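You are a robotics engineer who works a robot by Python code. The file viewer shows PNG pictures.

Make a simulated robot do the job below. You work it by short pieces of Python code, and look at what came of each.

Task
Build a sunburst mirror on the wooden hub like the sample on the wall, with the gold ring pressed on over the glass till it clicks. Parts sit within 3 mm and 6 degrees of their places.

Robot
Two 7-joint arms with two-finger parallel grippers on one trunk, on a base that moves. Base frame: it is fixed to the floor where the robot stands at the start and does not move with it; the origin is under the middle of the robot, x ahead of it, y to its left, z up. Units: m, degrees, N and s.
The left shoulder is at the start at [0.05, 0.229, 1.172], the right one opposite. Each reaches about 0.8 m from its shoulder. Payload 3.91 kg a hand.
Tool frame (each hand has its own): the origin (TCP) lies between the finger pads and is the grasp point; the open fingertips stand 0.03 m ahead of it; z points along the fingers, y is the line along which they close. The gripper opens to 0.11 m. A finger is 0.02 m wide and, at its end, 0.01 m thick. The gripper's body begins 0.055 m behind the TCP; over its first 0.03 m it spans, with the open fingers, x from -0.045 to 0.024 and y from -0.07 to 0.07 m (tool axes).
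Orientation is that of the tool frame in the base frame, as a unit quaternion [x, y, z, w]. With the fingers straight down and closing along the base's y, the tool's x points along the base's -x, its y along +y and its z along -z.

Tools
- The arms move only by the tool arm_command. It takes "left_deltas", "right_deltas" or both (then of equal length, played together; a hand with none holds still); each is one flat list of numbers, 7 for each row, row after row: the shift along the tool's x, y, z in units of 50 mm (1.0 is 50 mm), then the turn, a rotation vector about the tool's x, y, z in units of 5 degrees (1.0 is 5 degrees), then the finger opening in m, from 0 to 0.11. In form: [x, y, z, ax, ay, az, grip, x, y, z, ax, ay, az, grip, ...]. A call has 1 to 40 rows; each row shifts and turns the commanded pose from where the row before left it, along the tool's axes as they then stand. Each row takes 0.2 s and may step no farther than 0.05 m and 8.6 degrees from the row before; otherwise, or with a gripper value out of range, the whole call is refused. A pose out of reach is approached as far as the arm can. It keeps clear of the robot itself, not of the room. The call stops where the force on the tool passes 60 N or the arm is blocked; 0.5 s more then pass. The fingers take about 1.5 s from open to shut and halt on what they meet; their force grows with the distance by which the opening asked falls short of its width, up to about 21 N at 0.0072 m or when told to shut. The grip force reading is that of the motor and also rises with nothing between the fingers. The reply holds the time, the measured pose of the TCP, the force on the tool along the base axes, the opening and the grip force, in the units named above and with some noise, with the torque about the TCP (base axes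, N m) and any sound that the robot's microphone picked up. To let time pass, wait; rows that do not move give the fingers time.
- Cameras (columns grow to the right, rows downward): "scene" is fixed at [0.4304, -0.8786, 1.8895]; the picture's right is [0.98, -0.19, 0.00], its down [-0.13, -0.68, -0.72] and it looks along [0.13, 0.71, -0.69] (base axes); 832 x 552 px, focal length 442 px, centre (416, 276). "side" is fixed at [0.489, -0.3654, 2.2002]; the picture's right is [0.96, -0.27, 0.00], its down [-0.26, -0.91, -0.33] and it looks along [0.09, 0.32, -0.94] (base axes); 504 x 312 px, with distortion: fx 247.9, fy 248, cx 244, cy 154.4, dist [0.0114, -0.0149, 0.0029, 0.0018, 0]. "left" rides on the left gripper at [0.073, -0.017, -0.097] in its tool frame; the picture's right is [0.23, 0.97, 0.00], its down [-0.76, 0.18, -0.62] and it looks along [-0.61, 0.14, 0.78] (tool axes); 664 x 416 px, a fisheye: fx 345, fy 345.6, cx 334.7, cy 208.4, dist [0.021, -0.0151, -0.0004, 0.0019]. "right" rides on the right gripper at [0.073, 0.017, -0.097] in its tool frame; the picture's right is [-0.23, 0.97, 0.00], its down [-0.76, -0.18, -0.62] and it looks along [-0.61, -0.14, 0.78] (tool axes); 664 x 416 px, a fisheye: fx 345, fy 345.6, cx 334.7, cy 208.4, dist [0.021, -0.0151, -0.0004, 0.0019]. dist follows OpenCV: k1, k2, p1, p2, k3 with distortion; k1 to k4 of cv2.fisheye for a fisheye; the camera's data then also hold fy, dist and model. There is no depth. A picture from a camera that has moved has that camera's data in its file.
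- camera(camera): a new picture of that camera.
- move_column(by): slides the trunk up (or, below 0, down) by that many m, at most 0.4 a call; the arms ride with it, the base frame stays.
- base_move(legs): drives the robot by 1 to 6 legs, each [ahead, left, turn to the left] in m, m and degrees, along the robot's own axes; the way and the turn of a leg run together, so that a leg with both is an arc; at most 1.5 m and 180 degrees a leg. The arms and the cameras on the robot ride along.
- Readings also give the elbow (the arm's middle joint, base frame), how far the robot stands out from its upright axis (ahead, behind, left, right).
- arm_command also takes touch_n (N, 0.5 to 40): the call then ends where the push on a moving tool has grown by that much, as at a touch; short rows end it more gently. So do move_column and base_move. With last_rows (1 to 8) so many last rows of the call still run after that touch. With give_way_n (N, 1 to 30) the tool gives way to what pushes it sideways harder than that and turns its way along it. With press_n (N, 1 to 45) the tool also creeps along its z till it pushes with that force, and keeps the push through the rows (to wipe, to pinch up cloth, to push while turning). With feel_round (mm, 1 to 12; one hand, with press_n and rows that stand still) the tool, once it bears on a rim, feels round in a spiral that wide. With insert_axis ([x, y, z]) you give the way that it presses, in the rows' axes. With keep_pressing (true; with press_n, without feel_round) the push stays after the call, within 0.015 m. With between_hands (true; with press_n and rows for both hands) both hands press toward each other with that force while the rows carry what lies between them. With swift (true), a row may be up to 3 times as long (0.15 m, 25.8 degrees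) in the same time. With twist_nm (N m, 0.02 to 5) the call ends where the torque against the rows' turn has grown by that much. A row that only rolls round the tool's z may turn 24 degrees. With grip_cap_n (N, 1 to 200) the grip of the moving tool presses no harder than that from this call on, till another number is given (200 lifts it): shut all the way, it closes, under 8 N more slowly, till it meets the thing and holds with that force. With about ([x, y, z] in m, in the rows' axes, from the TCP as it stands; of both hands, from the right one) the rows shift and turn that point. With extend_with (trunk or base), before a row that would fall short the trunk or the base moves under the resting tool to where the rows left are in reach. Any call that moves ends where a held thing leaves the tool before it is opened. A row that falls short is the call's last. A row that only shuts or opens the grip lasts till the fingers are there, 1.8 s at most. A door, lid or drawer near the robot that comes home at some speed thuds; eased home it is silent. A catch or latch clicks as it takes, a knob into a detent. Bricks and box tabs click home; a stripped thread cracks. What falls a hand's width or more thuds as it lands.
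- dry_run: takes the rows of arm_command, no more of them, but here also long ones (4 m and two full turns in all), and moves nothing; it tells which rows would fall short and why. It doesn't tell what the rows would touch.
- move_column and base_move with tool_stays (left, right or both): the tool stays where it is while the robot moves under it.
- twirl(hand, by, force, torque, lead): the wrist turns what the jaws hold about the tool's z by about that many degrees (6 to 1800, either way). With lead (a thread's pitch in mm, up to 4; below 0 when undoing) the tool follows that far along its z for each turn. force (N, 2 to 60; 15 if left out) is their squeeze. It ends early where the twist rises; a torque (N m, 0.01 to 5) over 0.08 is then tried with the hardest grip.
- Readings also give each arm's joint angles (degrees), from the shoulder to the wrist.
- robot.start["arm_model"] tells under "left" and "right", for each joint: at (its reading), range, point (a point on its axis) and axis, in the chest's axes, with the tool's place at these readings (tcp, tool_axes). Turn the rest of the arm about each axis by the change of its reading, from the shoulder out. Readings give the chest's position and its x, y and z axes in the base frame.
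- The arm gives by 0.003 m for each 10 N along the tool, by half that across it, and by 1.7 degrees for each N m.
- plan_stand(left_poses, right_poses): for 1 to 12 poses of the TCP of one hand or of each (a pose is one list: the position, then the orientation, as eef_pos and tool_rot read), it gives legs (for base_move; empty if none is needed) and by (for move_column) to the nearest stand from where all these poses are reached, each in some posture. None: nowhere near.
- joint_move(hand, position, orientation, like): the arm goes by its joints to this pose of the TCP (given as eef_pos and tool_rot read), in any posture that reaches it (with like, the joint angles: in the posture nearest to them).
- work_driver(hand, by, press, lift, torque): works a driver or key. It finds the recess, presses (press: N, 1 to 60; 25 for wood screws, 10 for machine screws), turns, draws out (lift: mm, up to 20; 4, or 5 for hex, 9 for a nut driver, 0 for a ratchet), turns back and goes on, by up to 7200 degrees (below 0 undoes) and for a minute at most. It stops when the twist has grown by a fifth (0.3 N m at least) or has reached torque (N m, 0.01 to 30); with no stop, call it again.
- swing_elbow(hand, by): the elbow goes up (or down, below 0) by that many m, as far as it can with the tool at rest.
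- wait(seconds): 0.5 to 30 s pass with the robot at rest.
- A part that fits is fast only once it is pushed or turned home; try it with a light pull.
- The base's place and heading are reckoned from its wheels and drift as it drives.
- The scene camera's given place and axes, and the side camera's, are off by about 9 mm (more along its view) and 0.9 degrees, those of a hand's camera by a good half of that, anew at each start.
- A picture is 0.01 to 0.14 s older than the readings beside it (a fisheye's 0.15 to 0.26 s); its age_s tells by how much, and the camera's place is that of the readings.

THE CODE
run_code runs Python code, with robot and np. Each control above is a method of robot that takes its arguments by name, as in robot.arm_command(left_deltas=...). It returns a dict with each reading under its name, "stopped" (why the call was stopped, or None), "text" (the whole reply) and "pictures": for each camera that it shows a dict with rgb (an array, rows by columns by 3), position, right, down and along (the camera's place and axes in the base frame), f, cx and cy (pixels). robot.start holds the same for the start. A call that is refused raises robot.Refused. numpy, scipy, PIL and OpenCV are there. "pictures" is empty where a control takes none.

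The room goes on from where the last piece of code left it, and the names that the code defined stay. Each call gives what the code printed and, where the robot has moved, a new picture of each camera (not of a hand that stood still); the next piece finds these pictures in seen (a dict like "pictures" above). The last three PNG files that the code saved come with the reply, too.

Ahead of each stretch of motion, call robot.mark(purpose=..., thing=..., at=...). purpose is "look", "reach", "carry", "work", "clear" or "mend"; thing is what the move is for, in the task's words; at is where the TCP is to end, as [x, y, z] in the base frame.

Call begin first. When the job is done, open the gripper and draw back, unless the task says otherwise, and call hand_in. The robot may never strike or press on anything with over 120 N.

Request:
begin()

```text
The code runs in /workdir/runs/start0.
time_s: 0.0
left_eef_pos: [0.5351, 0.1641, 1.1477]
left_tool_rot: [0.0, 1.0, 0.0, 0.0]
left_wrist_force: [-0.5, 0.3, 0.1]
left_torque: [0.01, -0.02, 0.01]
left_gripper_width: 0.1099
left_finger_force: 0.0
left_joint angles: [102.7, 27.7, -79.3, 72.3, -83.9, 109.1, -133.3]
left_elbow: [0.3256, 0.3558, 1.2398]
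right_eef_pos: [0.3687, -0.193, 1.1958]
right_tool_rot: [-0.001, 1.0, 0.0, -0.001]
right_wrist_force: [0.4, 0.5, 1.5]
right_torque: [0.02, 0.0, 0.01]
right_gripper_width: 0.1102
right_finger_force: 0.1
right_joint angles: [108.3, 46.5, -70.8, 109.5, -65.2, 115.2, -109.2]
right_elbow: [0.2654, -0.4419, 1.2473]
trunk travel left (down, up): [-0.392, 0.111]
robot x, y, heading: [0.0001, -0.003, -0.2]
stands out: [0.583, 0.295, 0.424, 0.509]
chest position: [-0.0001, 0.0005, 1.1715]
chest axes: [[1.0, 0.0, 0.0], [0.0, 1.0, 0.0], [0.0, 0.0, 1.0]]
at 0 s; pictures: scene, right, left, side
```

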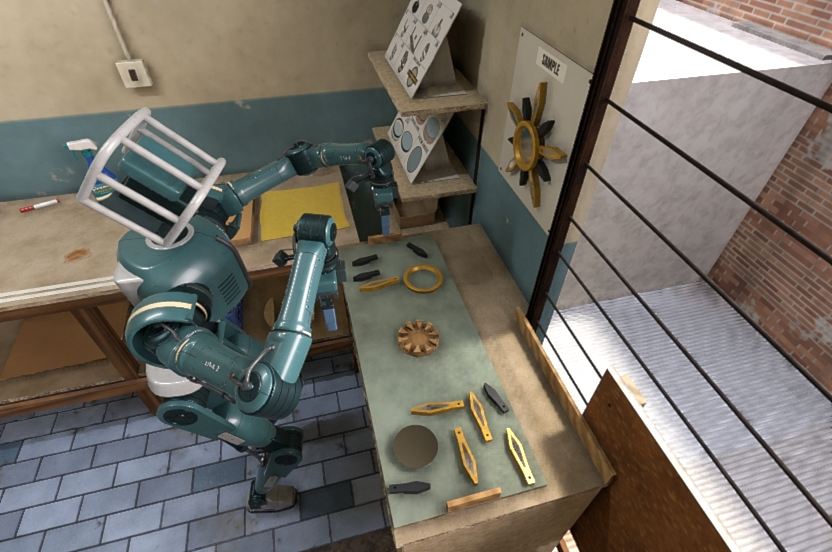

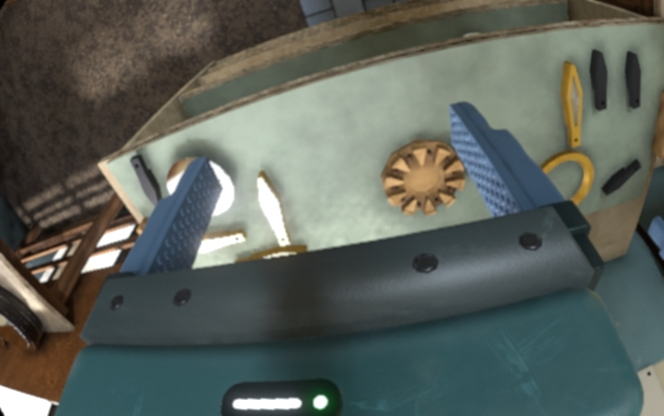

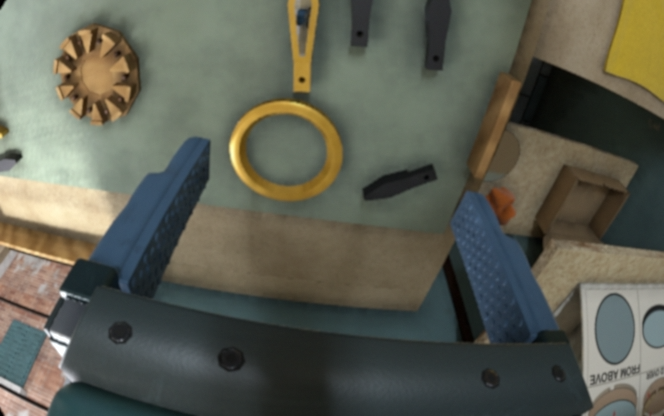

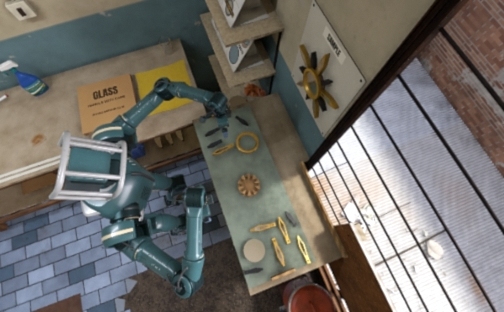

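```python
from PIL import Image
import cv2, os
S=robot.start
print(S.keys())
P=S['pictures']
for k,v in P.items():
    print(k,{a:(b if a!='rgb' else b.shape) for a,b in v.items()})
def crop(p,box,s,name):
    im=Image.fromarray(p['rgb']).crop(box)
    im=im.resize((int(im.width*s),int(im.height*s)),Image.LANCZOS); im.save(name)
crop(P['scene'],(340,220,580,530),4,'a.png')
crop(P['scene'],(480,20,610,230),6,'b.png')
crop(P['scene'],(360,0,500,200),6,'c.png')
print(S['arm_model'])
```

```text
dict_keys(['stopped', 'text', 'time_s', 'left_eef_pos', 'left_tool_rot', 'left_wrist_force', 'left_torque', 'left_gripper_width', 'left_finger_force', 'left_joint angles', 'left_elbow', 'right_eef_pos', 'right_tool_rot', 'right_wrist_force', 'right_torque', 'right_gripper_width', 'right_finger_force', 'right_joint angles', 'right_elbow', 'trunk travel left (down, up)', 'robot x, y, heading', 'stands out', 'chest position', 'chest axes', 'pictures', 'arm_model'])
scene {'position': array([ 0.4304, -0.8786,  1.8895]), 'right': array([ 0.9823, -0.1874,  0.    ]), 'down': array([-0.1301, -0.6818, -0.7199]), 'along': array([ 0.1349,  0.7071, -0.6941]), 'f': 442.4, 'cx': 416.0, 'cy': 276.0, 'age_s': 0.072, 'rgb': (552, 832, 3)}
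right {'position': array([ 0.297 , -0.1748,  1.2914]), 'right': array([2.271e-01, 9.738e-01, 6.000e-04]), 'down': array([ 0.7618, -0.1781,  0.6228]), 'along': array([ 0.6067, -0.1411, -0.7823]), 'f': 345.0, 'cx': 334.7, 'cy': 208.4, 'fy': 345.6, 'dist': array([ 0.021 , -0.0151, -0.0004,  0.0019]), 'model': 'fisheye', 'age_s': 0.241, 'rgb': (416, 664, 3)}
left {'position': array([0.4613, 0.1453, 1.2459]), 'right': array([-2.279e-01,  9.737e-01,  1.000e-04]), 'down': array([0.7609, 0.178 , 0.624 ]), 'along': array([ 0.6076,  0.1422, -0.7815]), 'f': 345.0, 'cx': 334.7, 'cy': 208.4, 'fy': 345.6, 'dist': array([ 0.021 , -0.0151, -0.0004,  0.0019]), 'model': 'fisheye', 'age_s': 0.221, 'rgb': (416, 664, 3)}
side {'position': array([ 0.489 , -0.3654,  2.2002]), 'right': array([ 0.9618, -0.2738,  0.    ]), 'down': array([-0.2582, -0.9069, -0.3329]), 'along': array([ 0.0912,  0.3202, -0.9429]), 'f': 247.9, 'cx': 244.0, 'cy': 154.4, 'fy': 248.0, 'dist': array([ 0.0114, -0.0149,  0.0029,  0.0018,  0.    ]), 'model': 'radial', 'age_s': 0.067, 'rgb': (312, 504, 3)}
{'left': {'at': [102.7, 27.67, -79.33, 72.27, -83.92, 109.08, -133.3], 'range': [[-66.0, 170.0], [-23.0, 147.0], [-147.0, 147.0], [2.0, 144.0], [-164.0, 164.0], [-115.0, 115.0], [-172.0, 172.0]], 'point': [[0.05, 0.1646, 0.0], [0.05, 0.229, 0.0], [0.1304, 0.2722, 0.0181], [0.3259, 0.3555, 0.066], [0.4022, 0.3037, 0.0994], [0.5344, 0.1634, 0.1661], [0.5344, 0.1634, 0.1111]], 'axis': [[0.0, -1.0, 0.0], [-0.2199, 0.0, 0.9755], [-0.864, -0.4643, -0.1948], [0.2999, -0.1639, -0.9398], [-0.6483, 0.6876, -0.3269], [0.7276, 0.686, -0.0002], [0.0001, 0.0002, 1.0]], 'slides': [False, False, False, False, False, False, False], 'tcp': [0.5344, 0.1634, -0.0239], 'tool_axes': [[-1.0, -0.0001, 0.0001], [-0.0001, 1.0, -0.0002], [-0.0001, -0.0002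, -1.0]]}, 'right': {'at': [108.3, 46.48, -70.75, 109.48, -65.2, 115.16, -109.18], 'range': [[-66.0, 170.0], [-23.0, 147.0], [-147.0, 147.0], [2.0, 144.0], [-164.0, 164.0], [-115.0, 115.0], [-172.0, 172.0]], 'point': [[0.05, -0.1646, 0.0], [0.05, -0.229, 0.0], [0.1108, -0.2964, 0.0201], [0.2636, -0.4408, 0.0776], [0.3081, -0.3681, 0.126], [0.3687, -0.1937, 0.2129], [0.3688, -0.1937, 0.1579]], 'axis': [[0.0, -1.0, 0.0], [0.314, 0.0, -0.9494], [0.6537, -0.7252, 0.2162], [-0.5234, -0.227, 0.8213], [0.2972, 0.8547, 0.4257], [-0.9445, 0.3286, -0.0003], [0.0005, 0.0004, -1.0]], 'slides': [False, False, False, False, False, False, False], 'tcp': [0.3688, -0.1937, 0.0229], 'tool_axes': [[-1.0, 0.0001, -0.0005], [0.0001, 1.0, 0.0004], [0.0005, 0.0004, -1.0]]}}
at 0 s; pictures: a.png, b.png, c.png
```

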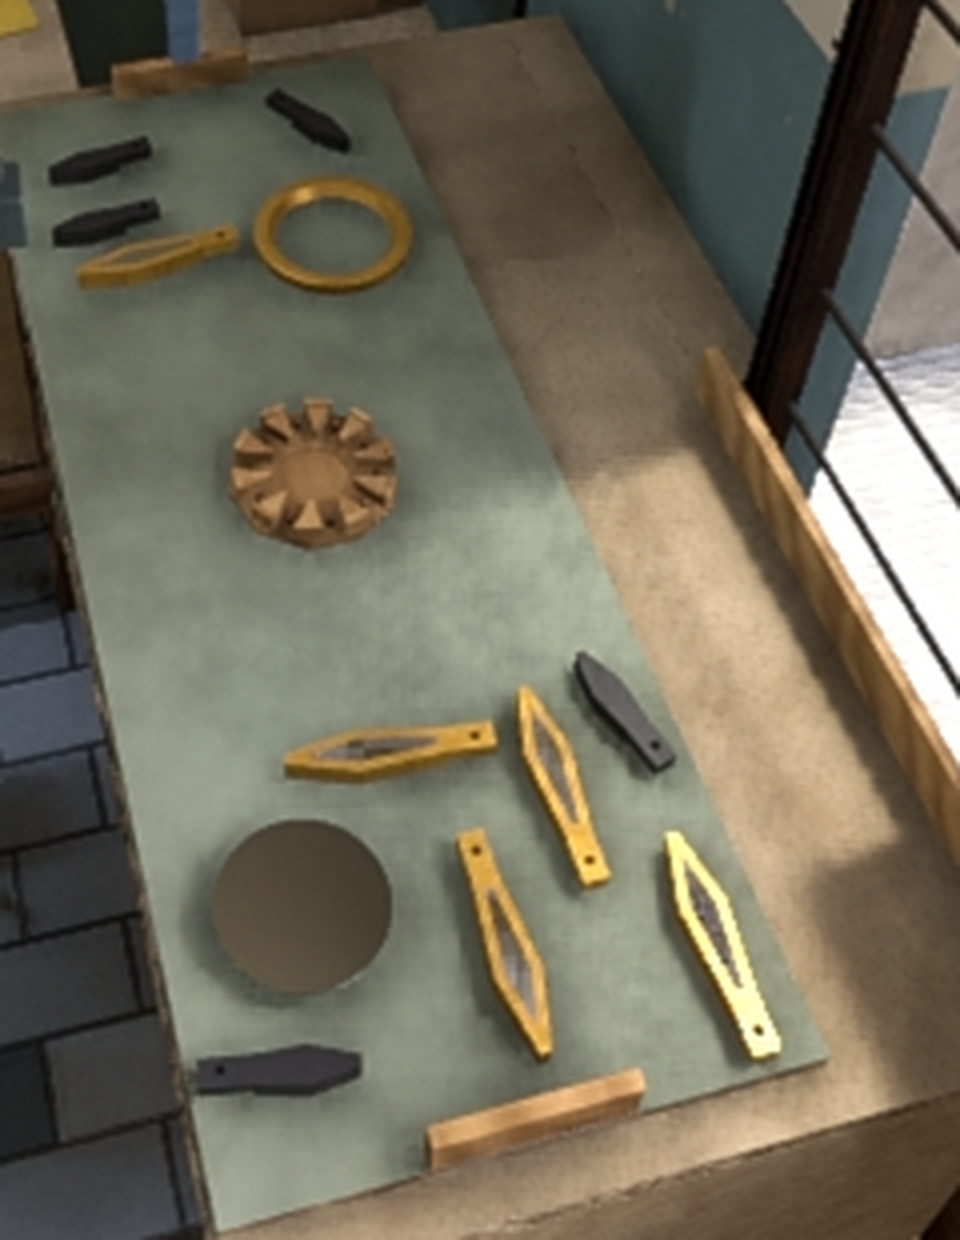

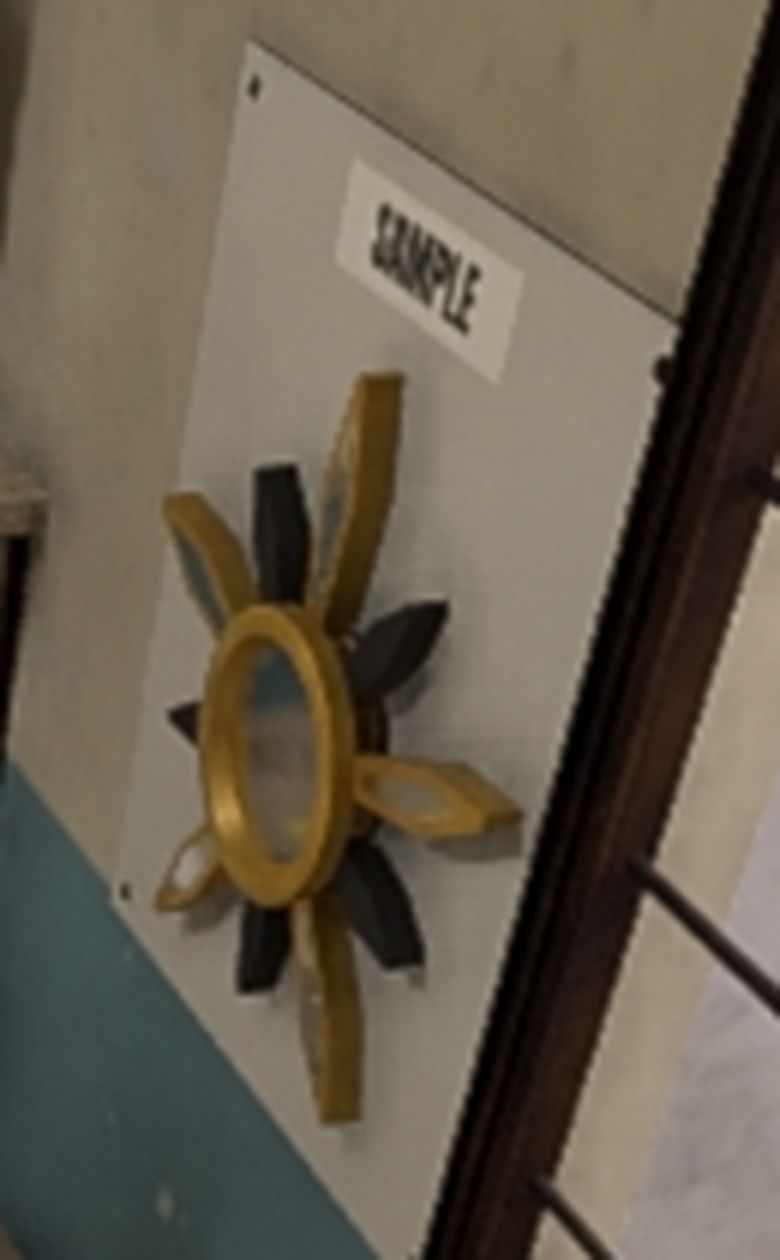

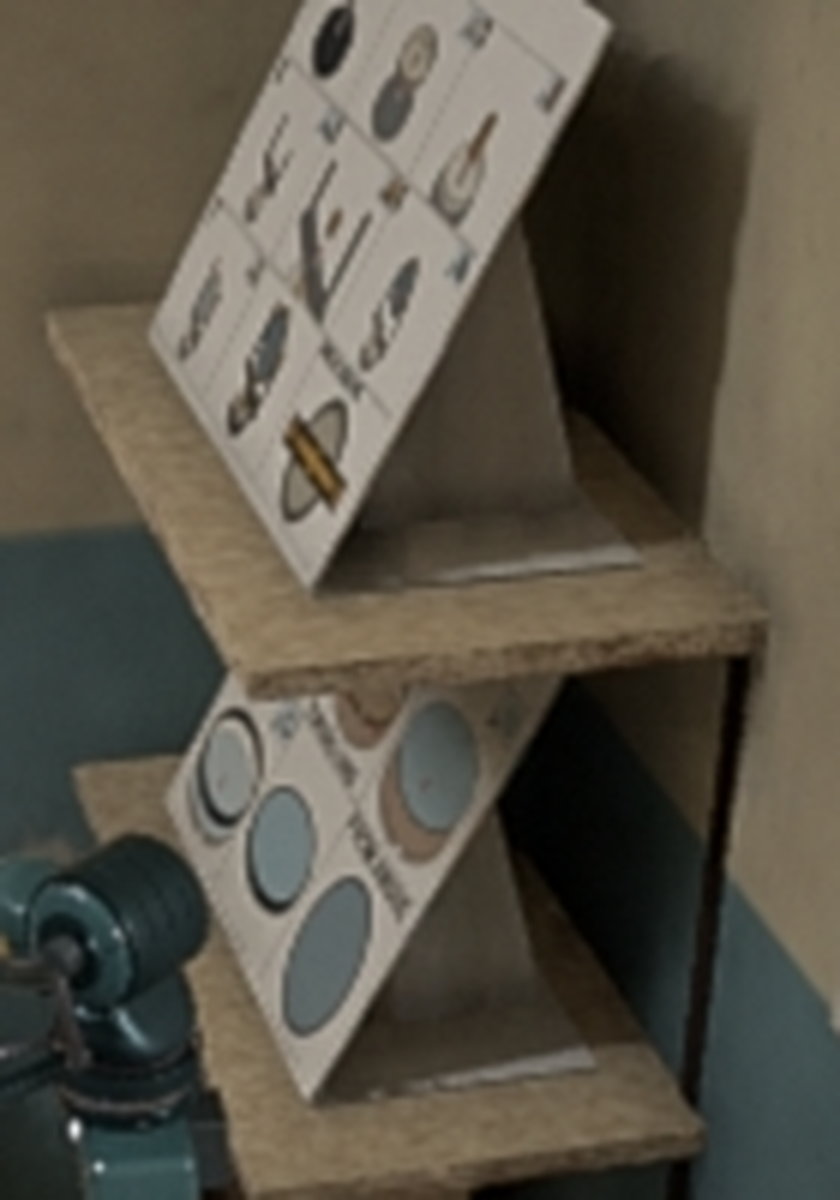

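```python
crop(P['left'],(30,0,190,140),7,'a.png')
crop(P['right'],(350,110,510,250),7,'b.png')
crop(P['left'],(200,0,664,416),2.5,'c.png')
```

```text
at 0 s; pictures: a.png, b.png, c.png
```

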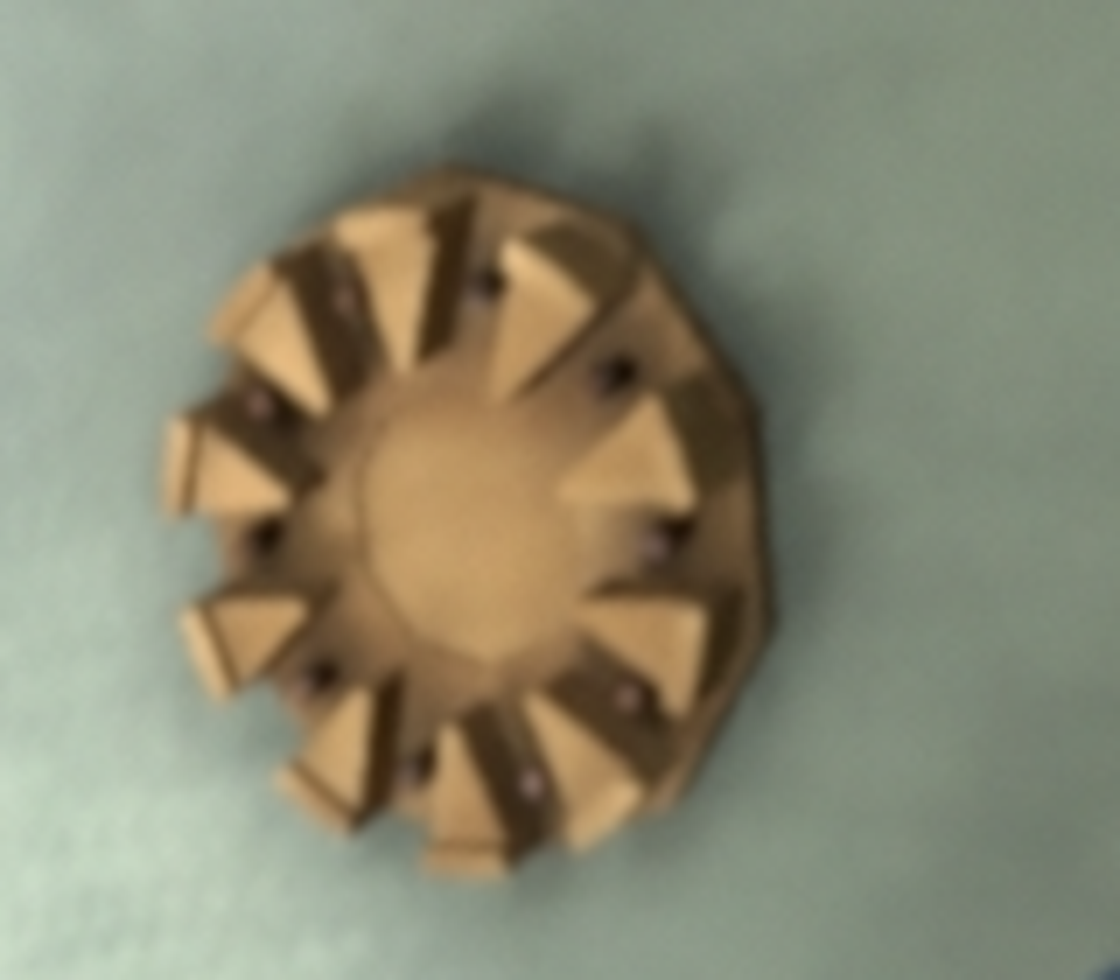

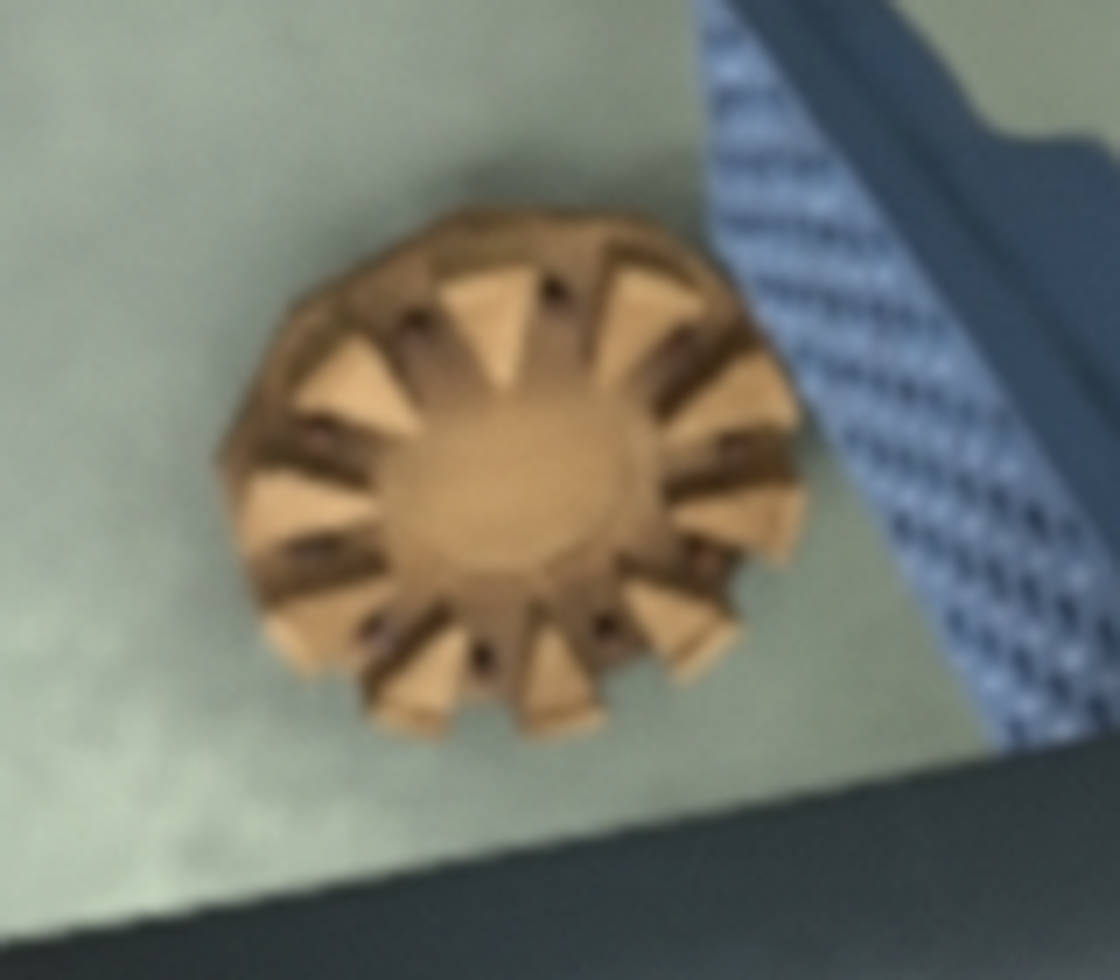

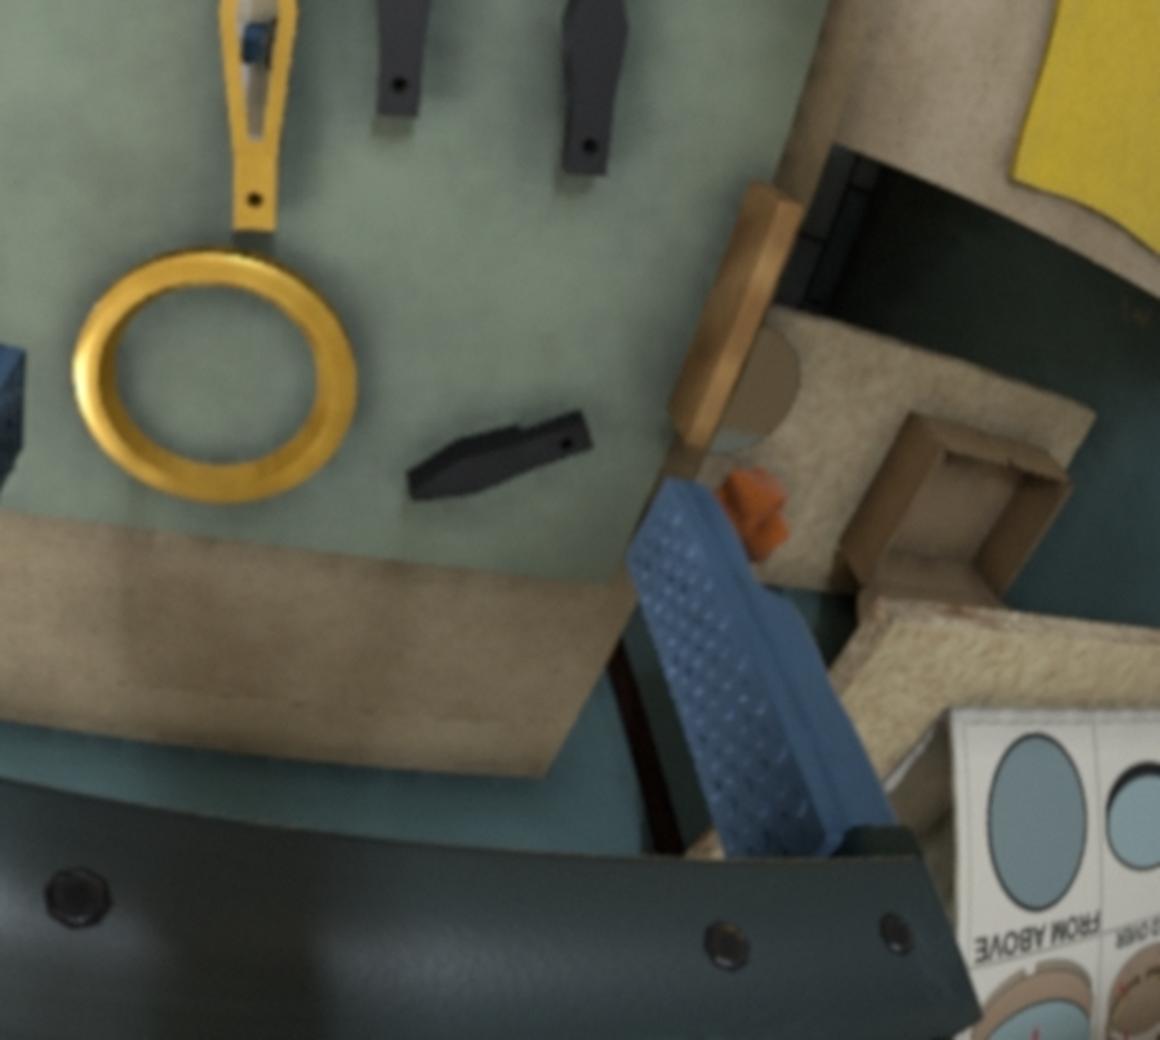

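```python
from scipy.spatial.transform import Rotation as Rot
from scipy.optimize import least_squares
import pickle, time
def camR(p):
    R=np.array([p['right'],p['down'],p['along']],float).T
    u,s,vt=np.linalg.svd(R); return u@vt
def proj_c(p,Xc):
    Xc=np.asarray(Xc,float); x,y,z=Xc[...,0],Xc[...,1],Xc[...,2]
    m=p.get('model'); fy=p.get('fy',p['f'])
    if m=='fisheye':
        r=np.hypot(x,y); th=np.arctan2(r,z); k=p['dist']
        td=th*(1+k[0]*th**2+k[1]*th**4+k[2]*th**6+k[3]*th**8)
        s=td/np.maximum(r,1e-12); a,b=x*s,y*s
    else:
        a,b=x/z,y/z
        if m=='radial':
            k1,k2,p1,p2,k3=p['dist']; r2=a*a+b*b; c=1+k1*r2+k2*r2**2+k3*r2**3
            a,b=a*c+2*p1*a*b+p2*(r2+2*a*a), b*c+p1*(r2+2*b*b)+2*p2*a*b
    return np.stack([p['f']*a+p['cx'],fy*b+p['cy']],-1)
def proj(p,X):
    return proj_c(p,(np.asarray(X,float)-p['position'])@camR(p))
def ray_c(p,uv):
    uv=np.asarray(uv,float); fy=p.get('fy',p['f'])
    a=(uv[...,0]-p['cx'])/p['f']; b=(uv[...,1]-p['cy'])/fy; m=p.get('model')
    if m=='fisheye':
        td=np.hypot(a,b); th=td.copy(); k=p['dist']
        for _ in range(20): th=td/(1+k[0]*th**2+k[1]*th**4+k[2]*th**6+k[3]*th**8)
        s=np.sin(th)/np.maximum(td,1e-12); d=np.stack([a*s,b*s,np.cos(th)],-1)
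    else:
        if m=='radial':
            k1,k2,p1,p2,k3=p['dist']; x,y=a.copy(),b.copy()
            for _ in range(20):
                r2=x*x+y*y;c=1+k1*r2+k2*r2**2+k3*r2**3
                x,y=(a-2*p1*x*y-p2*(r2+2*x*x))/c,(b-p1*(r2+2*y*y)-2*p2*x*y)/c
            a,b=x,y
        d=np.stack([a,b,np.ones_like(a)],-1); d=d/np.linalg.norm(d,axis=-1,keepdims=True)
    return d
def ray(p,uv): return ray_c(p,uv)@camR(p).T
def onz(p,uv,z):
    d=ray(p,uv); t=(z-p['position'][2])/d[...,2]; return p['position']+d*t[...,None]
def tri(obs):
    A=np.zeros((3,3));b=np.zeros(3)
    for p,uv in obs:
        d=ray(p,uv);M=np.eye(3)-np.outer(d,d);A+=M;b+=M@p['position']
    X=np.linalg.solve(A,b)
    return X,[np.round(proj(p,X)-uv,1) for p,uv in obs]
def avg(cam,n=6):
    L=[robot.camera(camera=cam) for _ in range(n)]
    ps=[l['pictures'][cam] for l in L]
    p=dict(ps[-1]); p['rgbf']=np.mean([q['rgb'].astype(np.float32) for q in ps],0); p['rgb']=np.clip(p['rgbf']+.5,0,255).astype(np.uint8)
    for k in ('position','right','down','along'): p[k]=np.mean([q[k] for q in ps],0)
    p['_all']=[(q['position'],q['along']) for q in ps]
    return p,L[-1]
A0={}
for c in ('scene','side','left','right'):
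    A0[c],l=avg(c,10)
print(l['text']); print(l.keys())
print(A0['left']['_all'])
print(tri([(A0['scene'],(418.5,338)),(A0['left'],(97,76)),(A0['right'],(423,179)),(A0['side'],(249,184))]))
print(tri([(A0['scene'],(423,278)),(A0['left'],(286,150))]))
crop(A0['scene'],(340,220,580,530),4,'a.png')
crop(A0['side'],(180,0,380,312),4,'b.png')
crop(A0['right'],(0,0,664,416),2,'c.png')
```

```text
taken
dict_keys(['stopped', 'text', 'taken', 'pictures'])
[(array([0.4613, 0.1453, 1.2459]), array([ 0.6076,  0.1422, -0.7815])), (array([0.4613, 0.1453, 1.2459]), array([ 0.6076,  0.1422, -0.7815])), (array([0.4613, 0.1453, 1.2459]), array([ 0.6076,  0.1422, -0.7815])), (array([0.4613, 0.1453, 1.2459]), array([ 0.6076,  0.1422, -0.7815])), (array([0.4613, 0.1453, 1.2459]), array([ 0.6076,  0.1422, -0.7815])), (array([0.4613, 0.1453, 1.2459]), array([ 0.6076,  0.1422, -0.7815])), (array([0.4613, 0.1453, 1.2459]), array([ 0.6076,  0.1422, -0.7815])), (array([0.4613, 0.1453, 1.2459]), array([ 0.6076,  0.1422, -0.7815])), (array([0.4613, 0.1453, 1.2459]), array([ 0.6076,  0.1422, -0.7815])), (array([0.4613, 0.1453, 1.2459]), array([ 0.6076,  0.1422, -0.7815]))]
(array([ 0.59192014, -0.10524338,  0.89240051]), [array([ 2.3, -2.5]), array([ 4.2, -9.3]), array([5.7, 4. ]), array([0.2, 2.8])])
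(array([0.65373816, 0.13156628, 0.89195178]), [array([ 2.3, -1.9]), array([-0.8, -8.2])])
at 0 s; pictures: a.png, b.png, c.png
```

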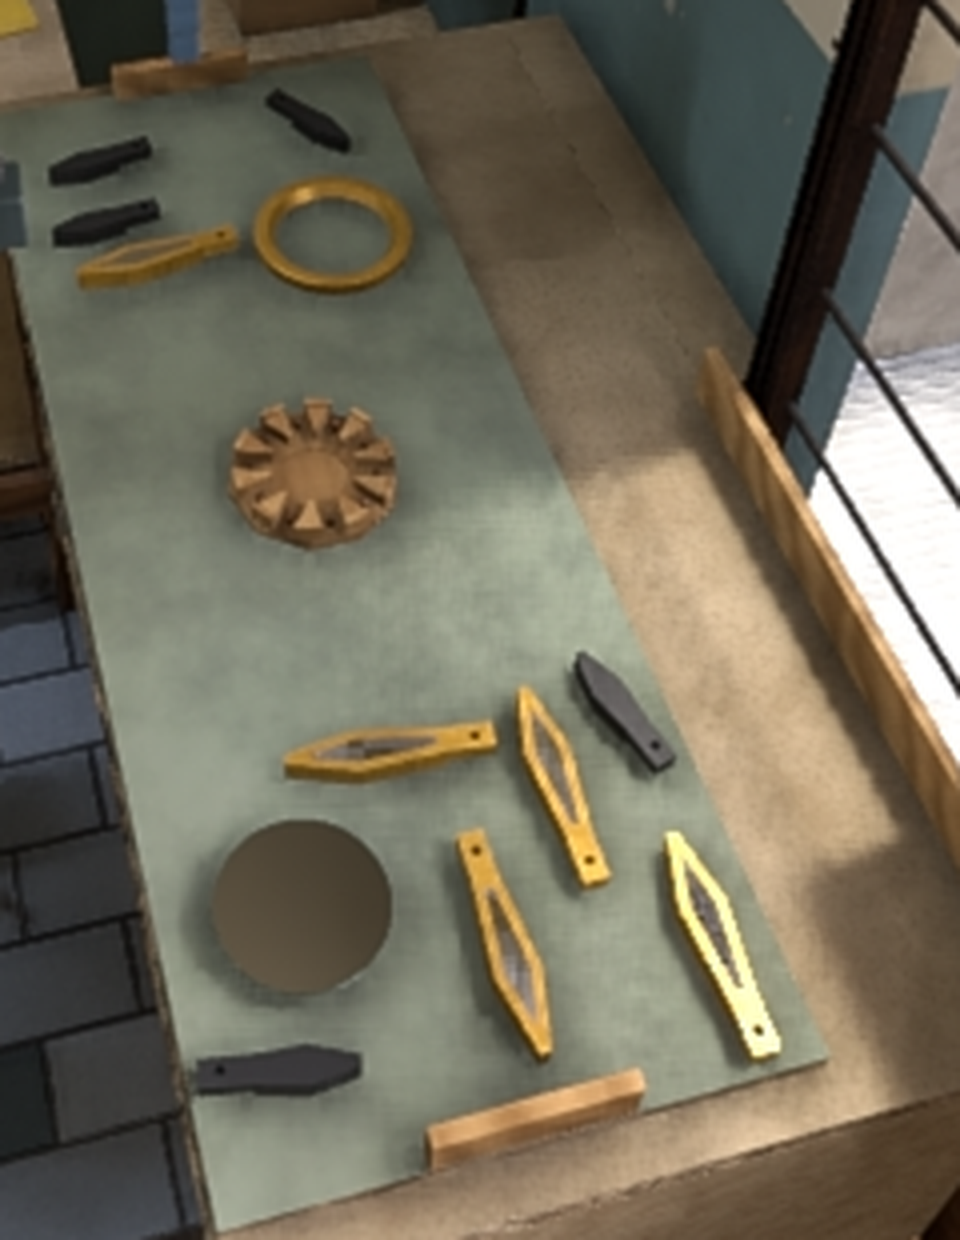

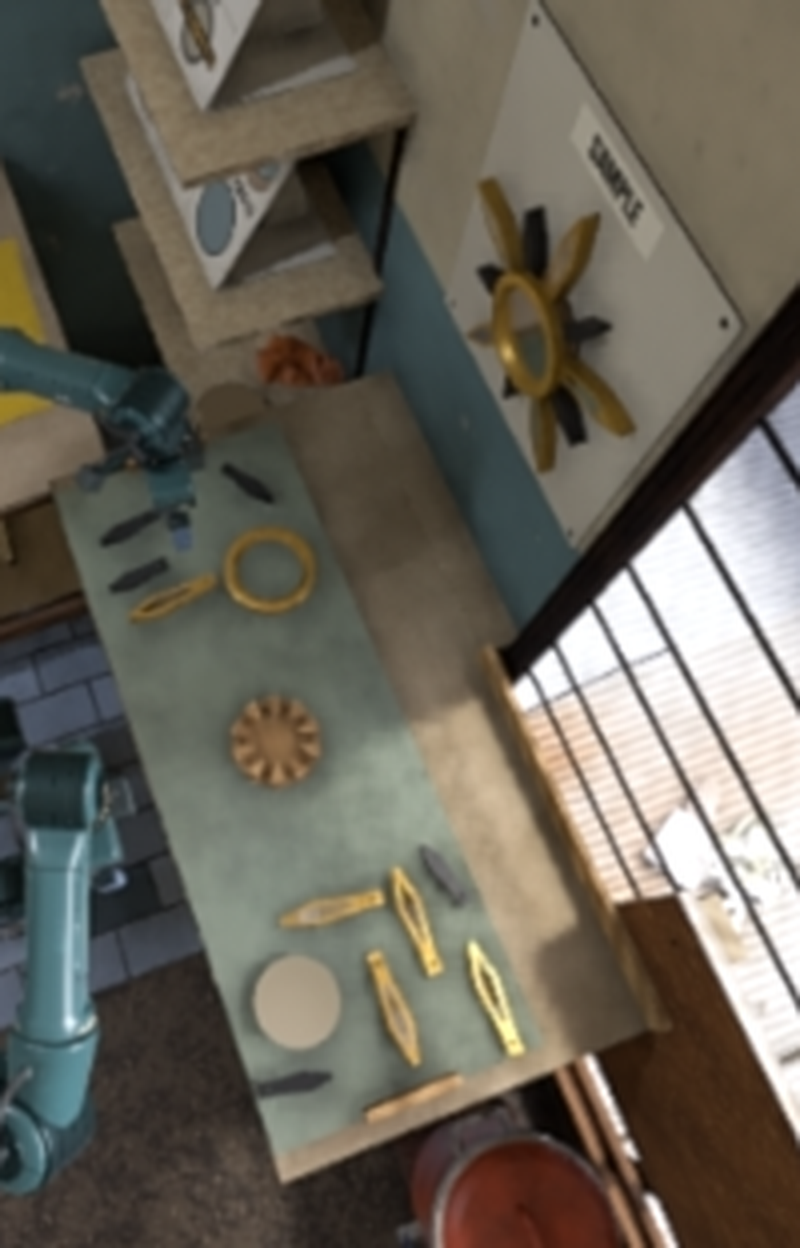

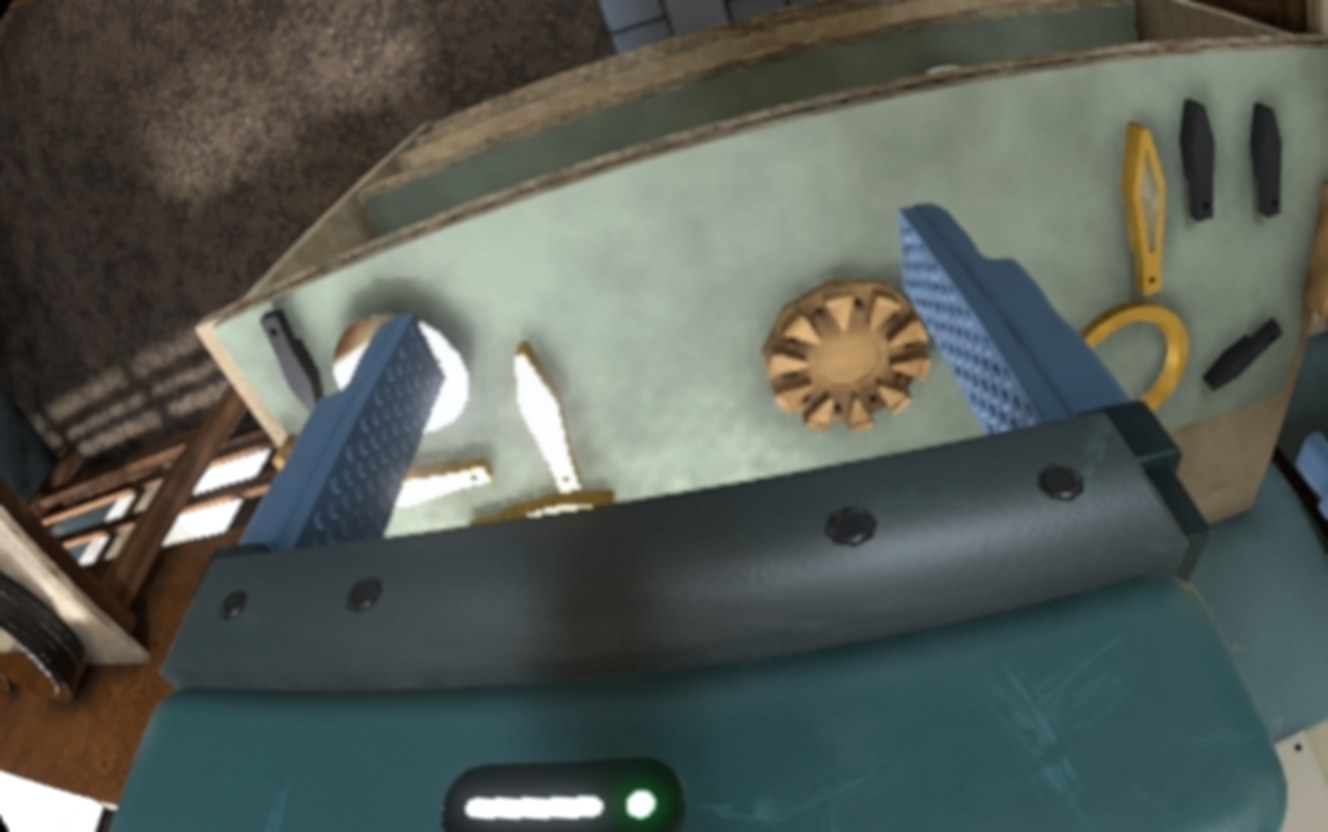

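```python
from PIL import ImageDraw
from scipy import ndimage as ndi
def gray(p): 
    a=p.get('rgbf',p['rgb']).astype(np.float32); return a@np.array([.3,.5,.2],np.float32)
def dark(p,uv,s=1.2,w=3):
    g=gray(p); L=ndi.gaussian_laplace(np.log(g+10),s)
    u,v=int(round(uv[0])),int(round(uv[1]))
    sub=L[v-w:v+w+1,u-w:u+w+1]; j,i=np.unravel_index(sub.argmax(),sub.shape); u+=i-w; v+=j-w
    du=.5*(L[v,u-1]-L[v,u+1])/(L[v,u-1]-2*L[v,u]+L[v,u+1]); dv=.5*(L[v-1,u]-L[v+1,u])/(L[v-1,u]-2*L[v,u]+L[v+1,u])
    return np.array([u+du,v+dv])
def show(p,box,s,name=None,pts=(),lines=(),gain=1,gamma=1,grid=10):
    a=p.get('rgbf',p['rgb']).astype(np.float32)
    a=np.clip(255*(np.clip(a*gain,0,255)/255)**gamma,0,255).astype(np.uint8)
    im=Image.fromarray(a).crop(box); im=im.resize((int(im.width*s),int(im.height*s)),Image.BICUBIC)
    d=ImageDraw.Draw(im); T=lambda q:((q[0]+.5-box[0])*s,(q[1]+.5-box[1])*s)
    if grid:
        for x in range((box[0]//grid+1)*grid,box[2],grid):
            X=T((x,0))[0]; d.line([(X,0),(X,6)],fill=(255,255,0)); d.text((X-8,8),str(x),fill=(255,255,0))
        for y in range((box[1]//grid+1)*grid,box[3],grid):
            Y=T((0,y))[1]; d.line([(0,Y),(6,Y)],fill=(255,255,0)); d.text((8,Y-5),str(y),fill=(255,255,0))
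    for q in pts:
        x,y=T(q); d.line([(x-4,y),(x+4,y)],fill=(255,0,0)); d.line([(x,y-4),(x,y+4)],fill=(255,0,0))
    for l in lines:
        col=(0,255,255)
        if isinstance(l,tuple): l,col=l
        d.line([T(q) for q in l],fill=col)
    if name: im.save(name)
    return im
sc={'G1':(222,235),'K1':(146,207),'K2':(139,145),'K3':(281,102),'G2':(475,735),'G3':(589,860),'G4':(475,850),'G5':(758,1030),'K4':(655,745),'K5':(219,1070)}
O={'scene':{k:dark(A0['scene'],(340+v[0]/4-.5,220+v[1]/4-.5),1.0,1) for k,v in sc.items()}}
O['left']={k:dark(A0['left'],(200+v[0]/2.5-.5,v[1]/2.5-.5),2,2) for k,v in {'G1':(254,199),'K1':(398,84),'K2':(590,146),'K3':(567,443)}.items()}
O['right']={k:dark(A0['right'],(v[0]/2-.5,v[1]/2-.5),1.3,2) for k,v in {'G1':(1152,280),'K1':(1204,202),'K2':(1273,198),'K3':(1268,332),'G2':(566,478),'G4':(474,477),'K5':(274,329)}.items()}
print(O)
show(A0['right'],(520,30,664,220),6,'a.png',O['right'].values(),gamma=.6)
show(A0['right'],(90,130,330,280),5,'b.png',O['right'].values(),gamma=.8)
show(A0['scene'],(340,220,460,370),8,'c.png',O['scene'].values(),gamma=.6)
```

```text
{'scene': {'G1': array([394.73267907, 278.09311838]), 'K1': array([375.57471117, 270.93524043]), 'K2': array([374.87163511, 255.15289931]), 'K3': array([409.80739194, 243.85505603]), 'G2': array([458.20930062, 403.29868087]), 'G3': array([486.97863643, 434.58785355]), 'G4': array([458.63120851, 432.12833396]), 'G5': array([529.09715241, 477.05201352]), 'K4': array([503.41492644, 405.80727035]), 'K5': array([394.55891761, 486.98095179])}, 'left': {'G1': array([301.40266374,  79.34762499]), 'K1': array([359.2201197 ,  33.17847939]), 'K2': array([435.45725176,  57.87969434]), 'K3': array([426.24411172, 177.36923295])}, 'right': {'G1': array([575.61777195, 139.56688371]), 'K1': array([603.01012914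, 102.43712392]), 'K2': array([637.13570261, 100.87800455]), 'K3': array([636.09090494, 168.20978637]), 'G2': array([282.49423388, 239.05999646]), 'G4': array([236.53440142, 238.40022001]), 'K5': array([136.02689736, 165.65972576])}}
at 0 s; pictures: a.png, b.png, c.png
```

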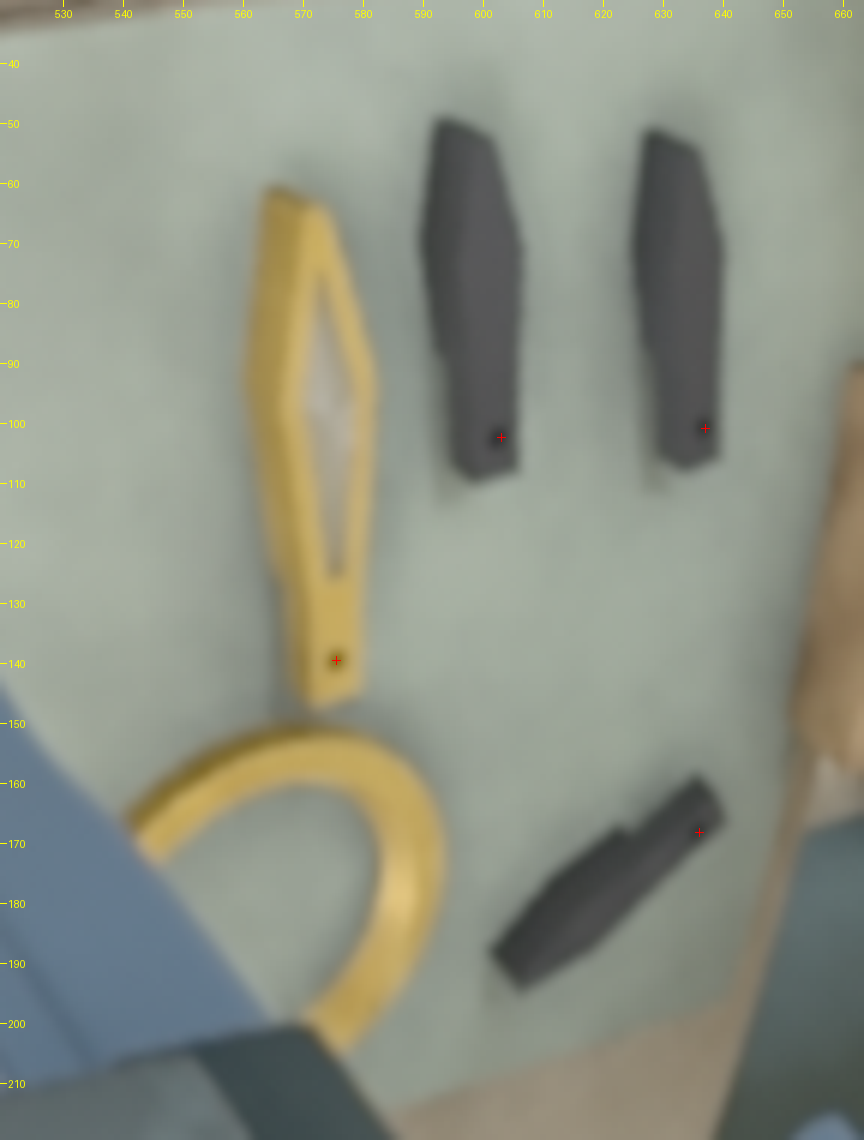

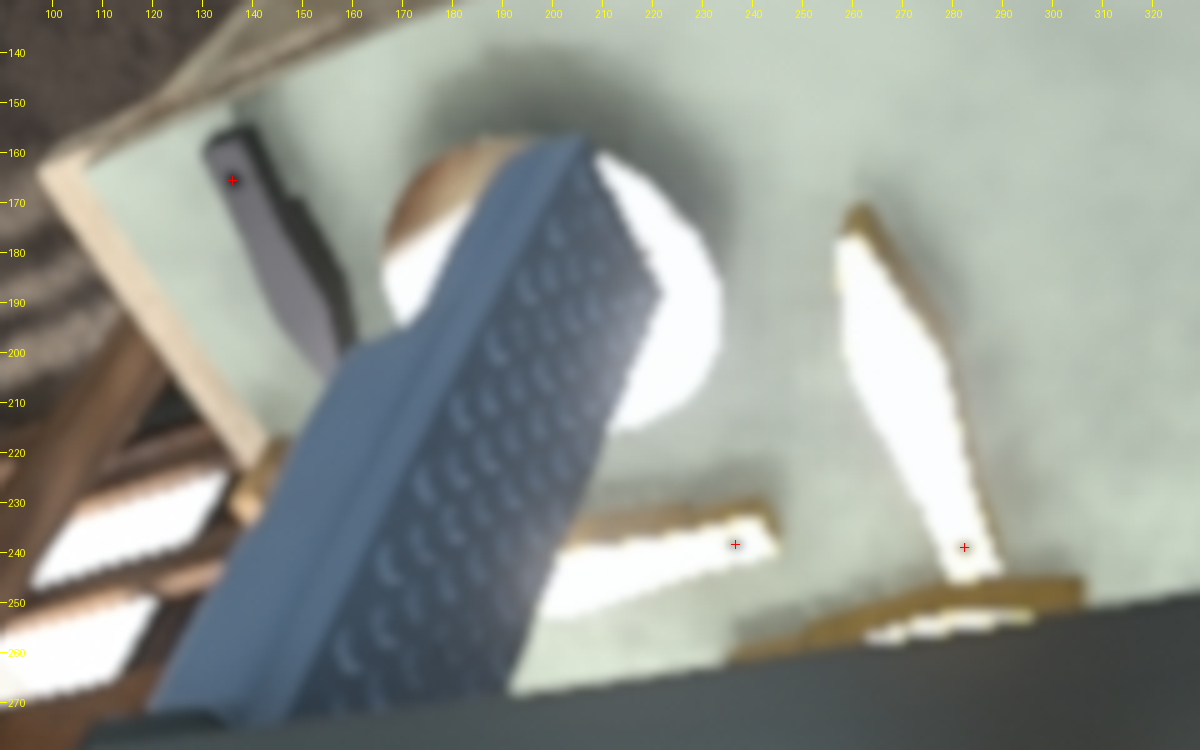

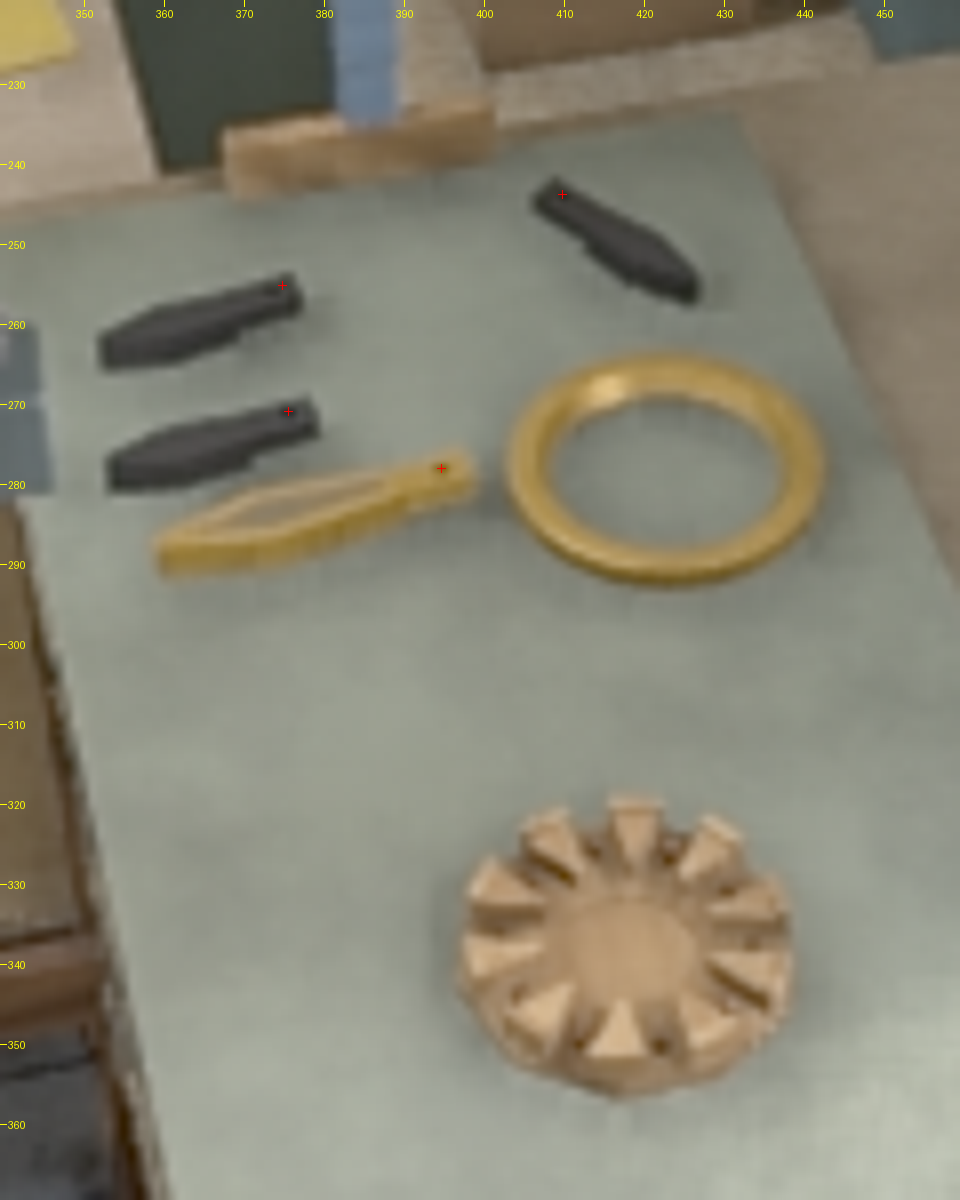

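```python
def Tq(pos,q):
    T=np.eye(4); T[:3,:3]=Rot.from_quat(q).as_matrix(); T[:3,3]=pos; return T
def ap(T,X): return np.asarray(X,float)@T[:3,:3].T+T[:3,3]
def Tcam(p):
    T=np.eye(4); T[:3,:3]=camR(p); T[:3,3]=p['position']; return T
ims=[]
for h in ('left','right'):
    am=S['arm_model'][h]
    Tt=np.eye(4); Tt[:3,:3]=np.array(am['tool_axes']).T; Tt[:3,3]=np.array(am['tcp'])+[0,0,1.1715]
    print(h,np.round(np.linalg.inv(Tt)@Tcam(A0[h]),4))
    print(np.round(np.linalg.inv(Tq(S[h+'_eef_pos'],S[h+'_tool_rot']))@Tcam(A0[h]),4))
    for sy in (-1,1):
        pts=np.array([[.01,sy*.055,-.03],[.01,sy*.055,.03],[-.01,sy*.055,.03],[-.01,sy*.055,-.03]])
        pts2=np.array([[.01,sy*.055,.03],[.01,sy*.065,.03],[.01,sy*.065,0]])
        uv=proj(A0[h],ap(Tt,pts)); uv2=proj(A0[h],ap(Tt,pts2)); c=uv[1].astype(int)
        ims.append(show(A0[h],(c[0]-40,c[1]-25,c[0]+40,c[1]+55),7,None,lines=[uv,uv2],gamma=.7))
def tile(ims,nc,name):
    w=max(i.width for i in ims);h=max(i.height for i in ims);nr=(len(ims)+nc-1)//nc
    o=Image.new('RGB',(w*nc,h*nr))
    for k,i in enumerate(ims): o.paste(i,(w*(k%nc),h*(k//nc)))
    o.save(name)
tile(ims,2,'a.png')
show(A0['scene'],(100,330,420,552),4,'b.png',gamma=.6,grid=20)
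```

```text
left [[ 2.278e-01 -7.608e-01 -6.076e-01  7.310e-02]
 [ 9.737e-01  1.778e-01  1.423e-01 -1.810e-02]
 [-2.000e-04 -6.241e-01  7.813e-01 -9.830e-02]
 [ 0.000e+00  0.000e+00  0.000e+00  1.000e+00]]
[[ 2.279e-01 -7.609e-01 -6.076e-01  7.380e-02]
 [ 9.737e-01  1.780e-01  1.422e-01 -1.880e-02]
 [-1.000e-04 -6.240e-01  7.814e-01 -9.820e-02]
 [ 0.000e+00  0.000e+00  0.000e+00  1.000e+00]]
right [[-2.271e-01 -7.621e-01 -6.063e-01  7.180e-02]
 [ 9.739e-01 -1.777e-01 -1.413e-01  1.890e-02]
 [-1.000e-04 -6.225e-01  7.826e-01 -9.700e-02]
 [ 0.000e+00  0.000e+00  0.000e+00  1.000e+00]]
[[-0.2291 -0.7602 -0.608   0.0719]
 [ 0.9734 -0.1796 -0.1423  0.0183]
 [-0.001  -0.6244  0.7811 -0.0955]
 [ 0.      0.      0.      1.    ]]
at 0 s; pictures: a.png, b.png
```

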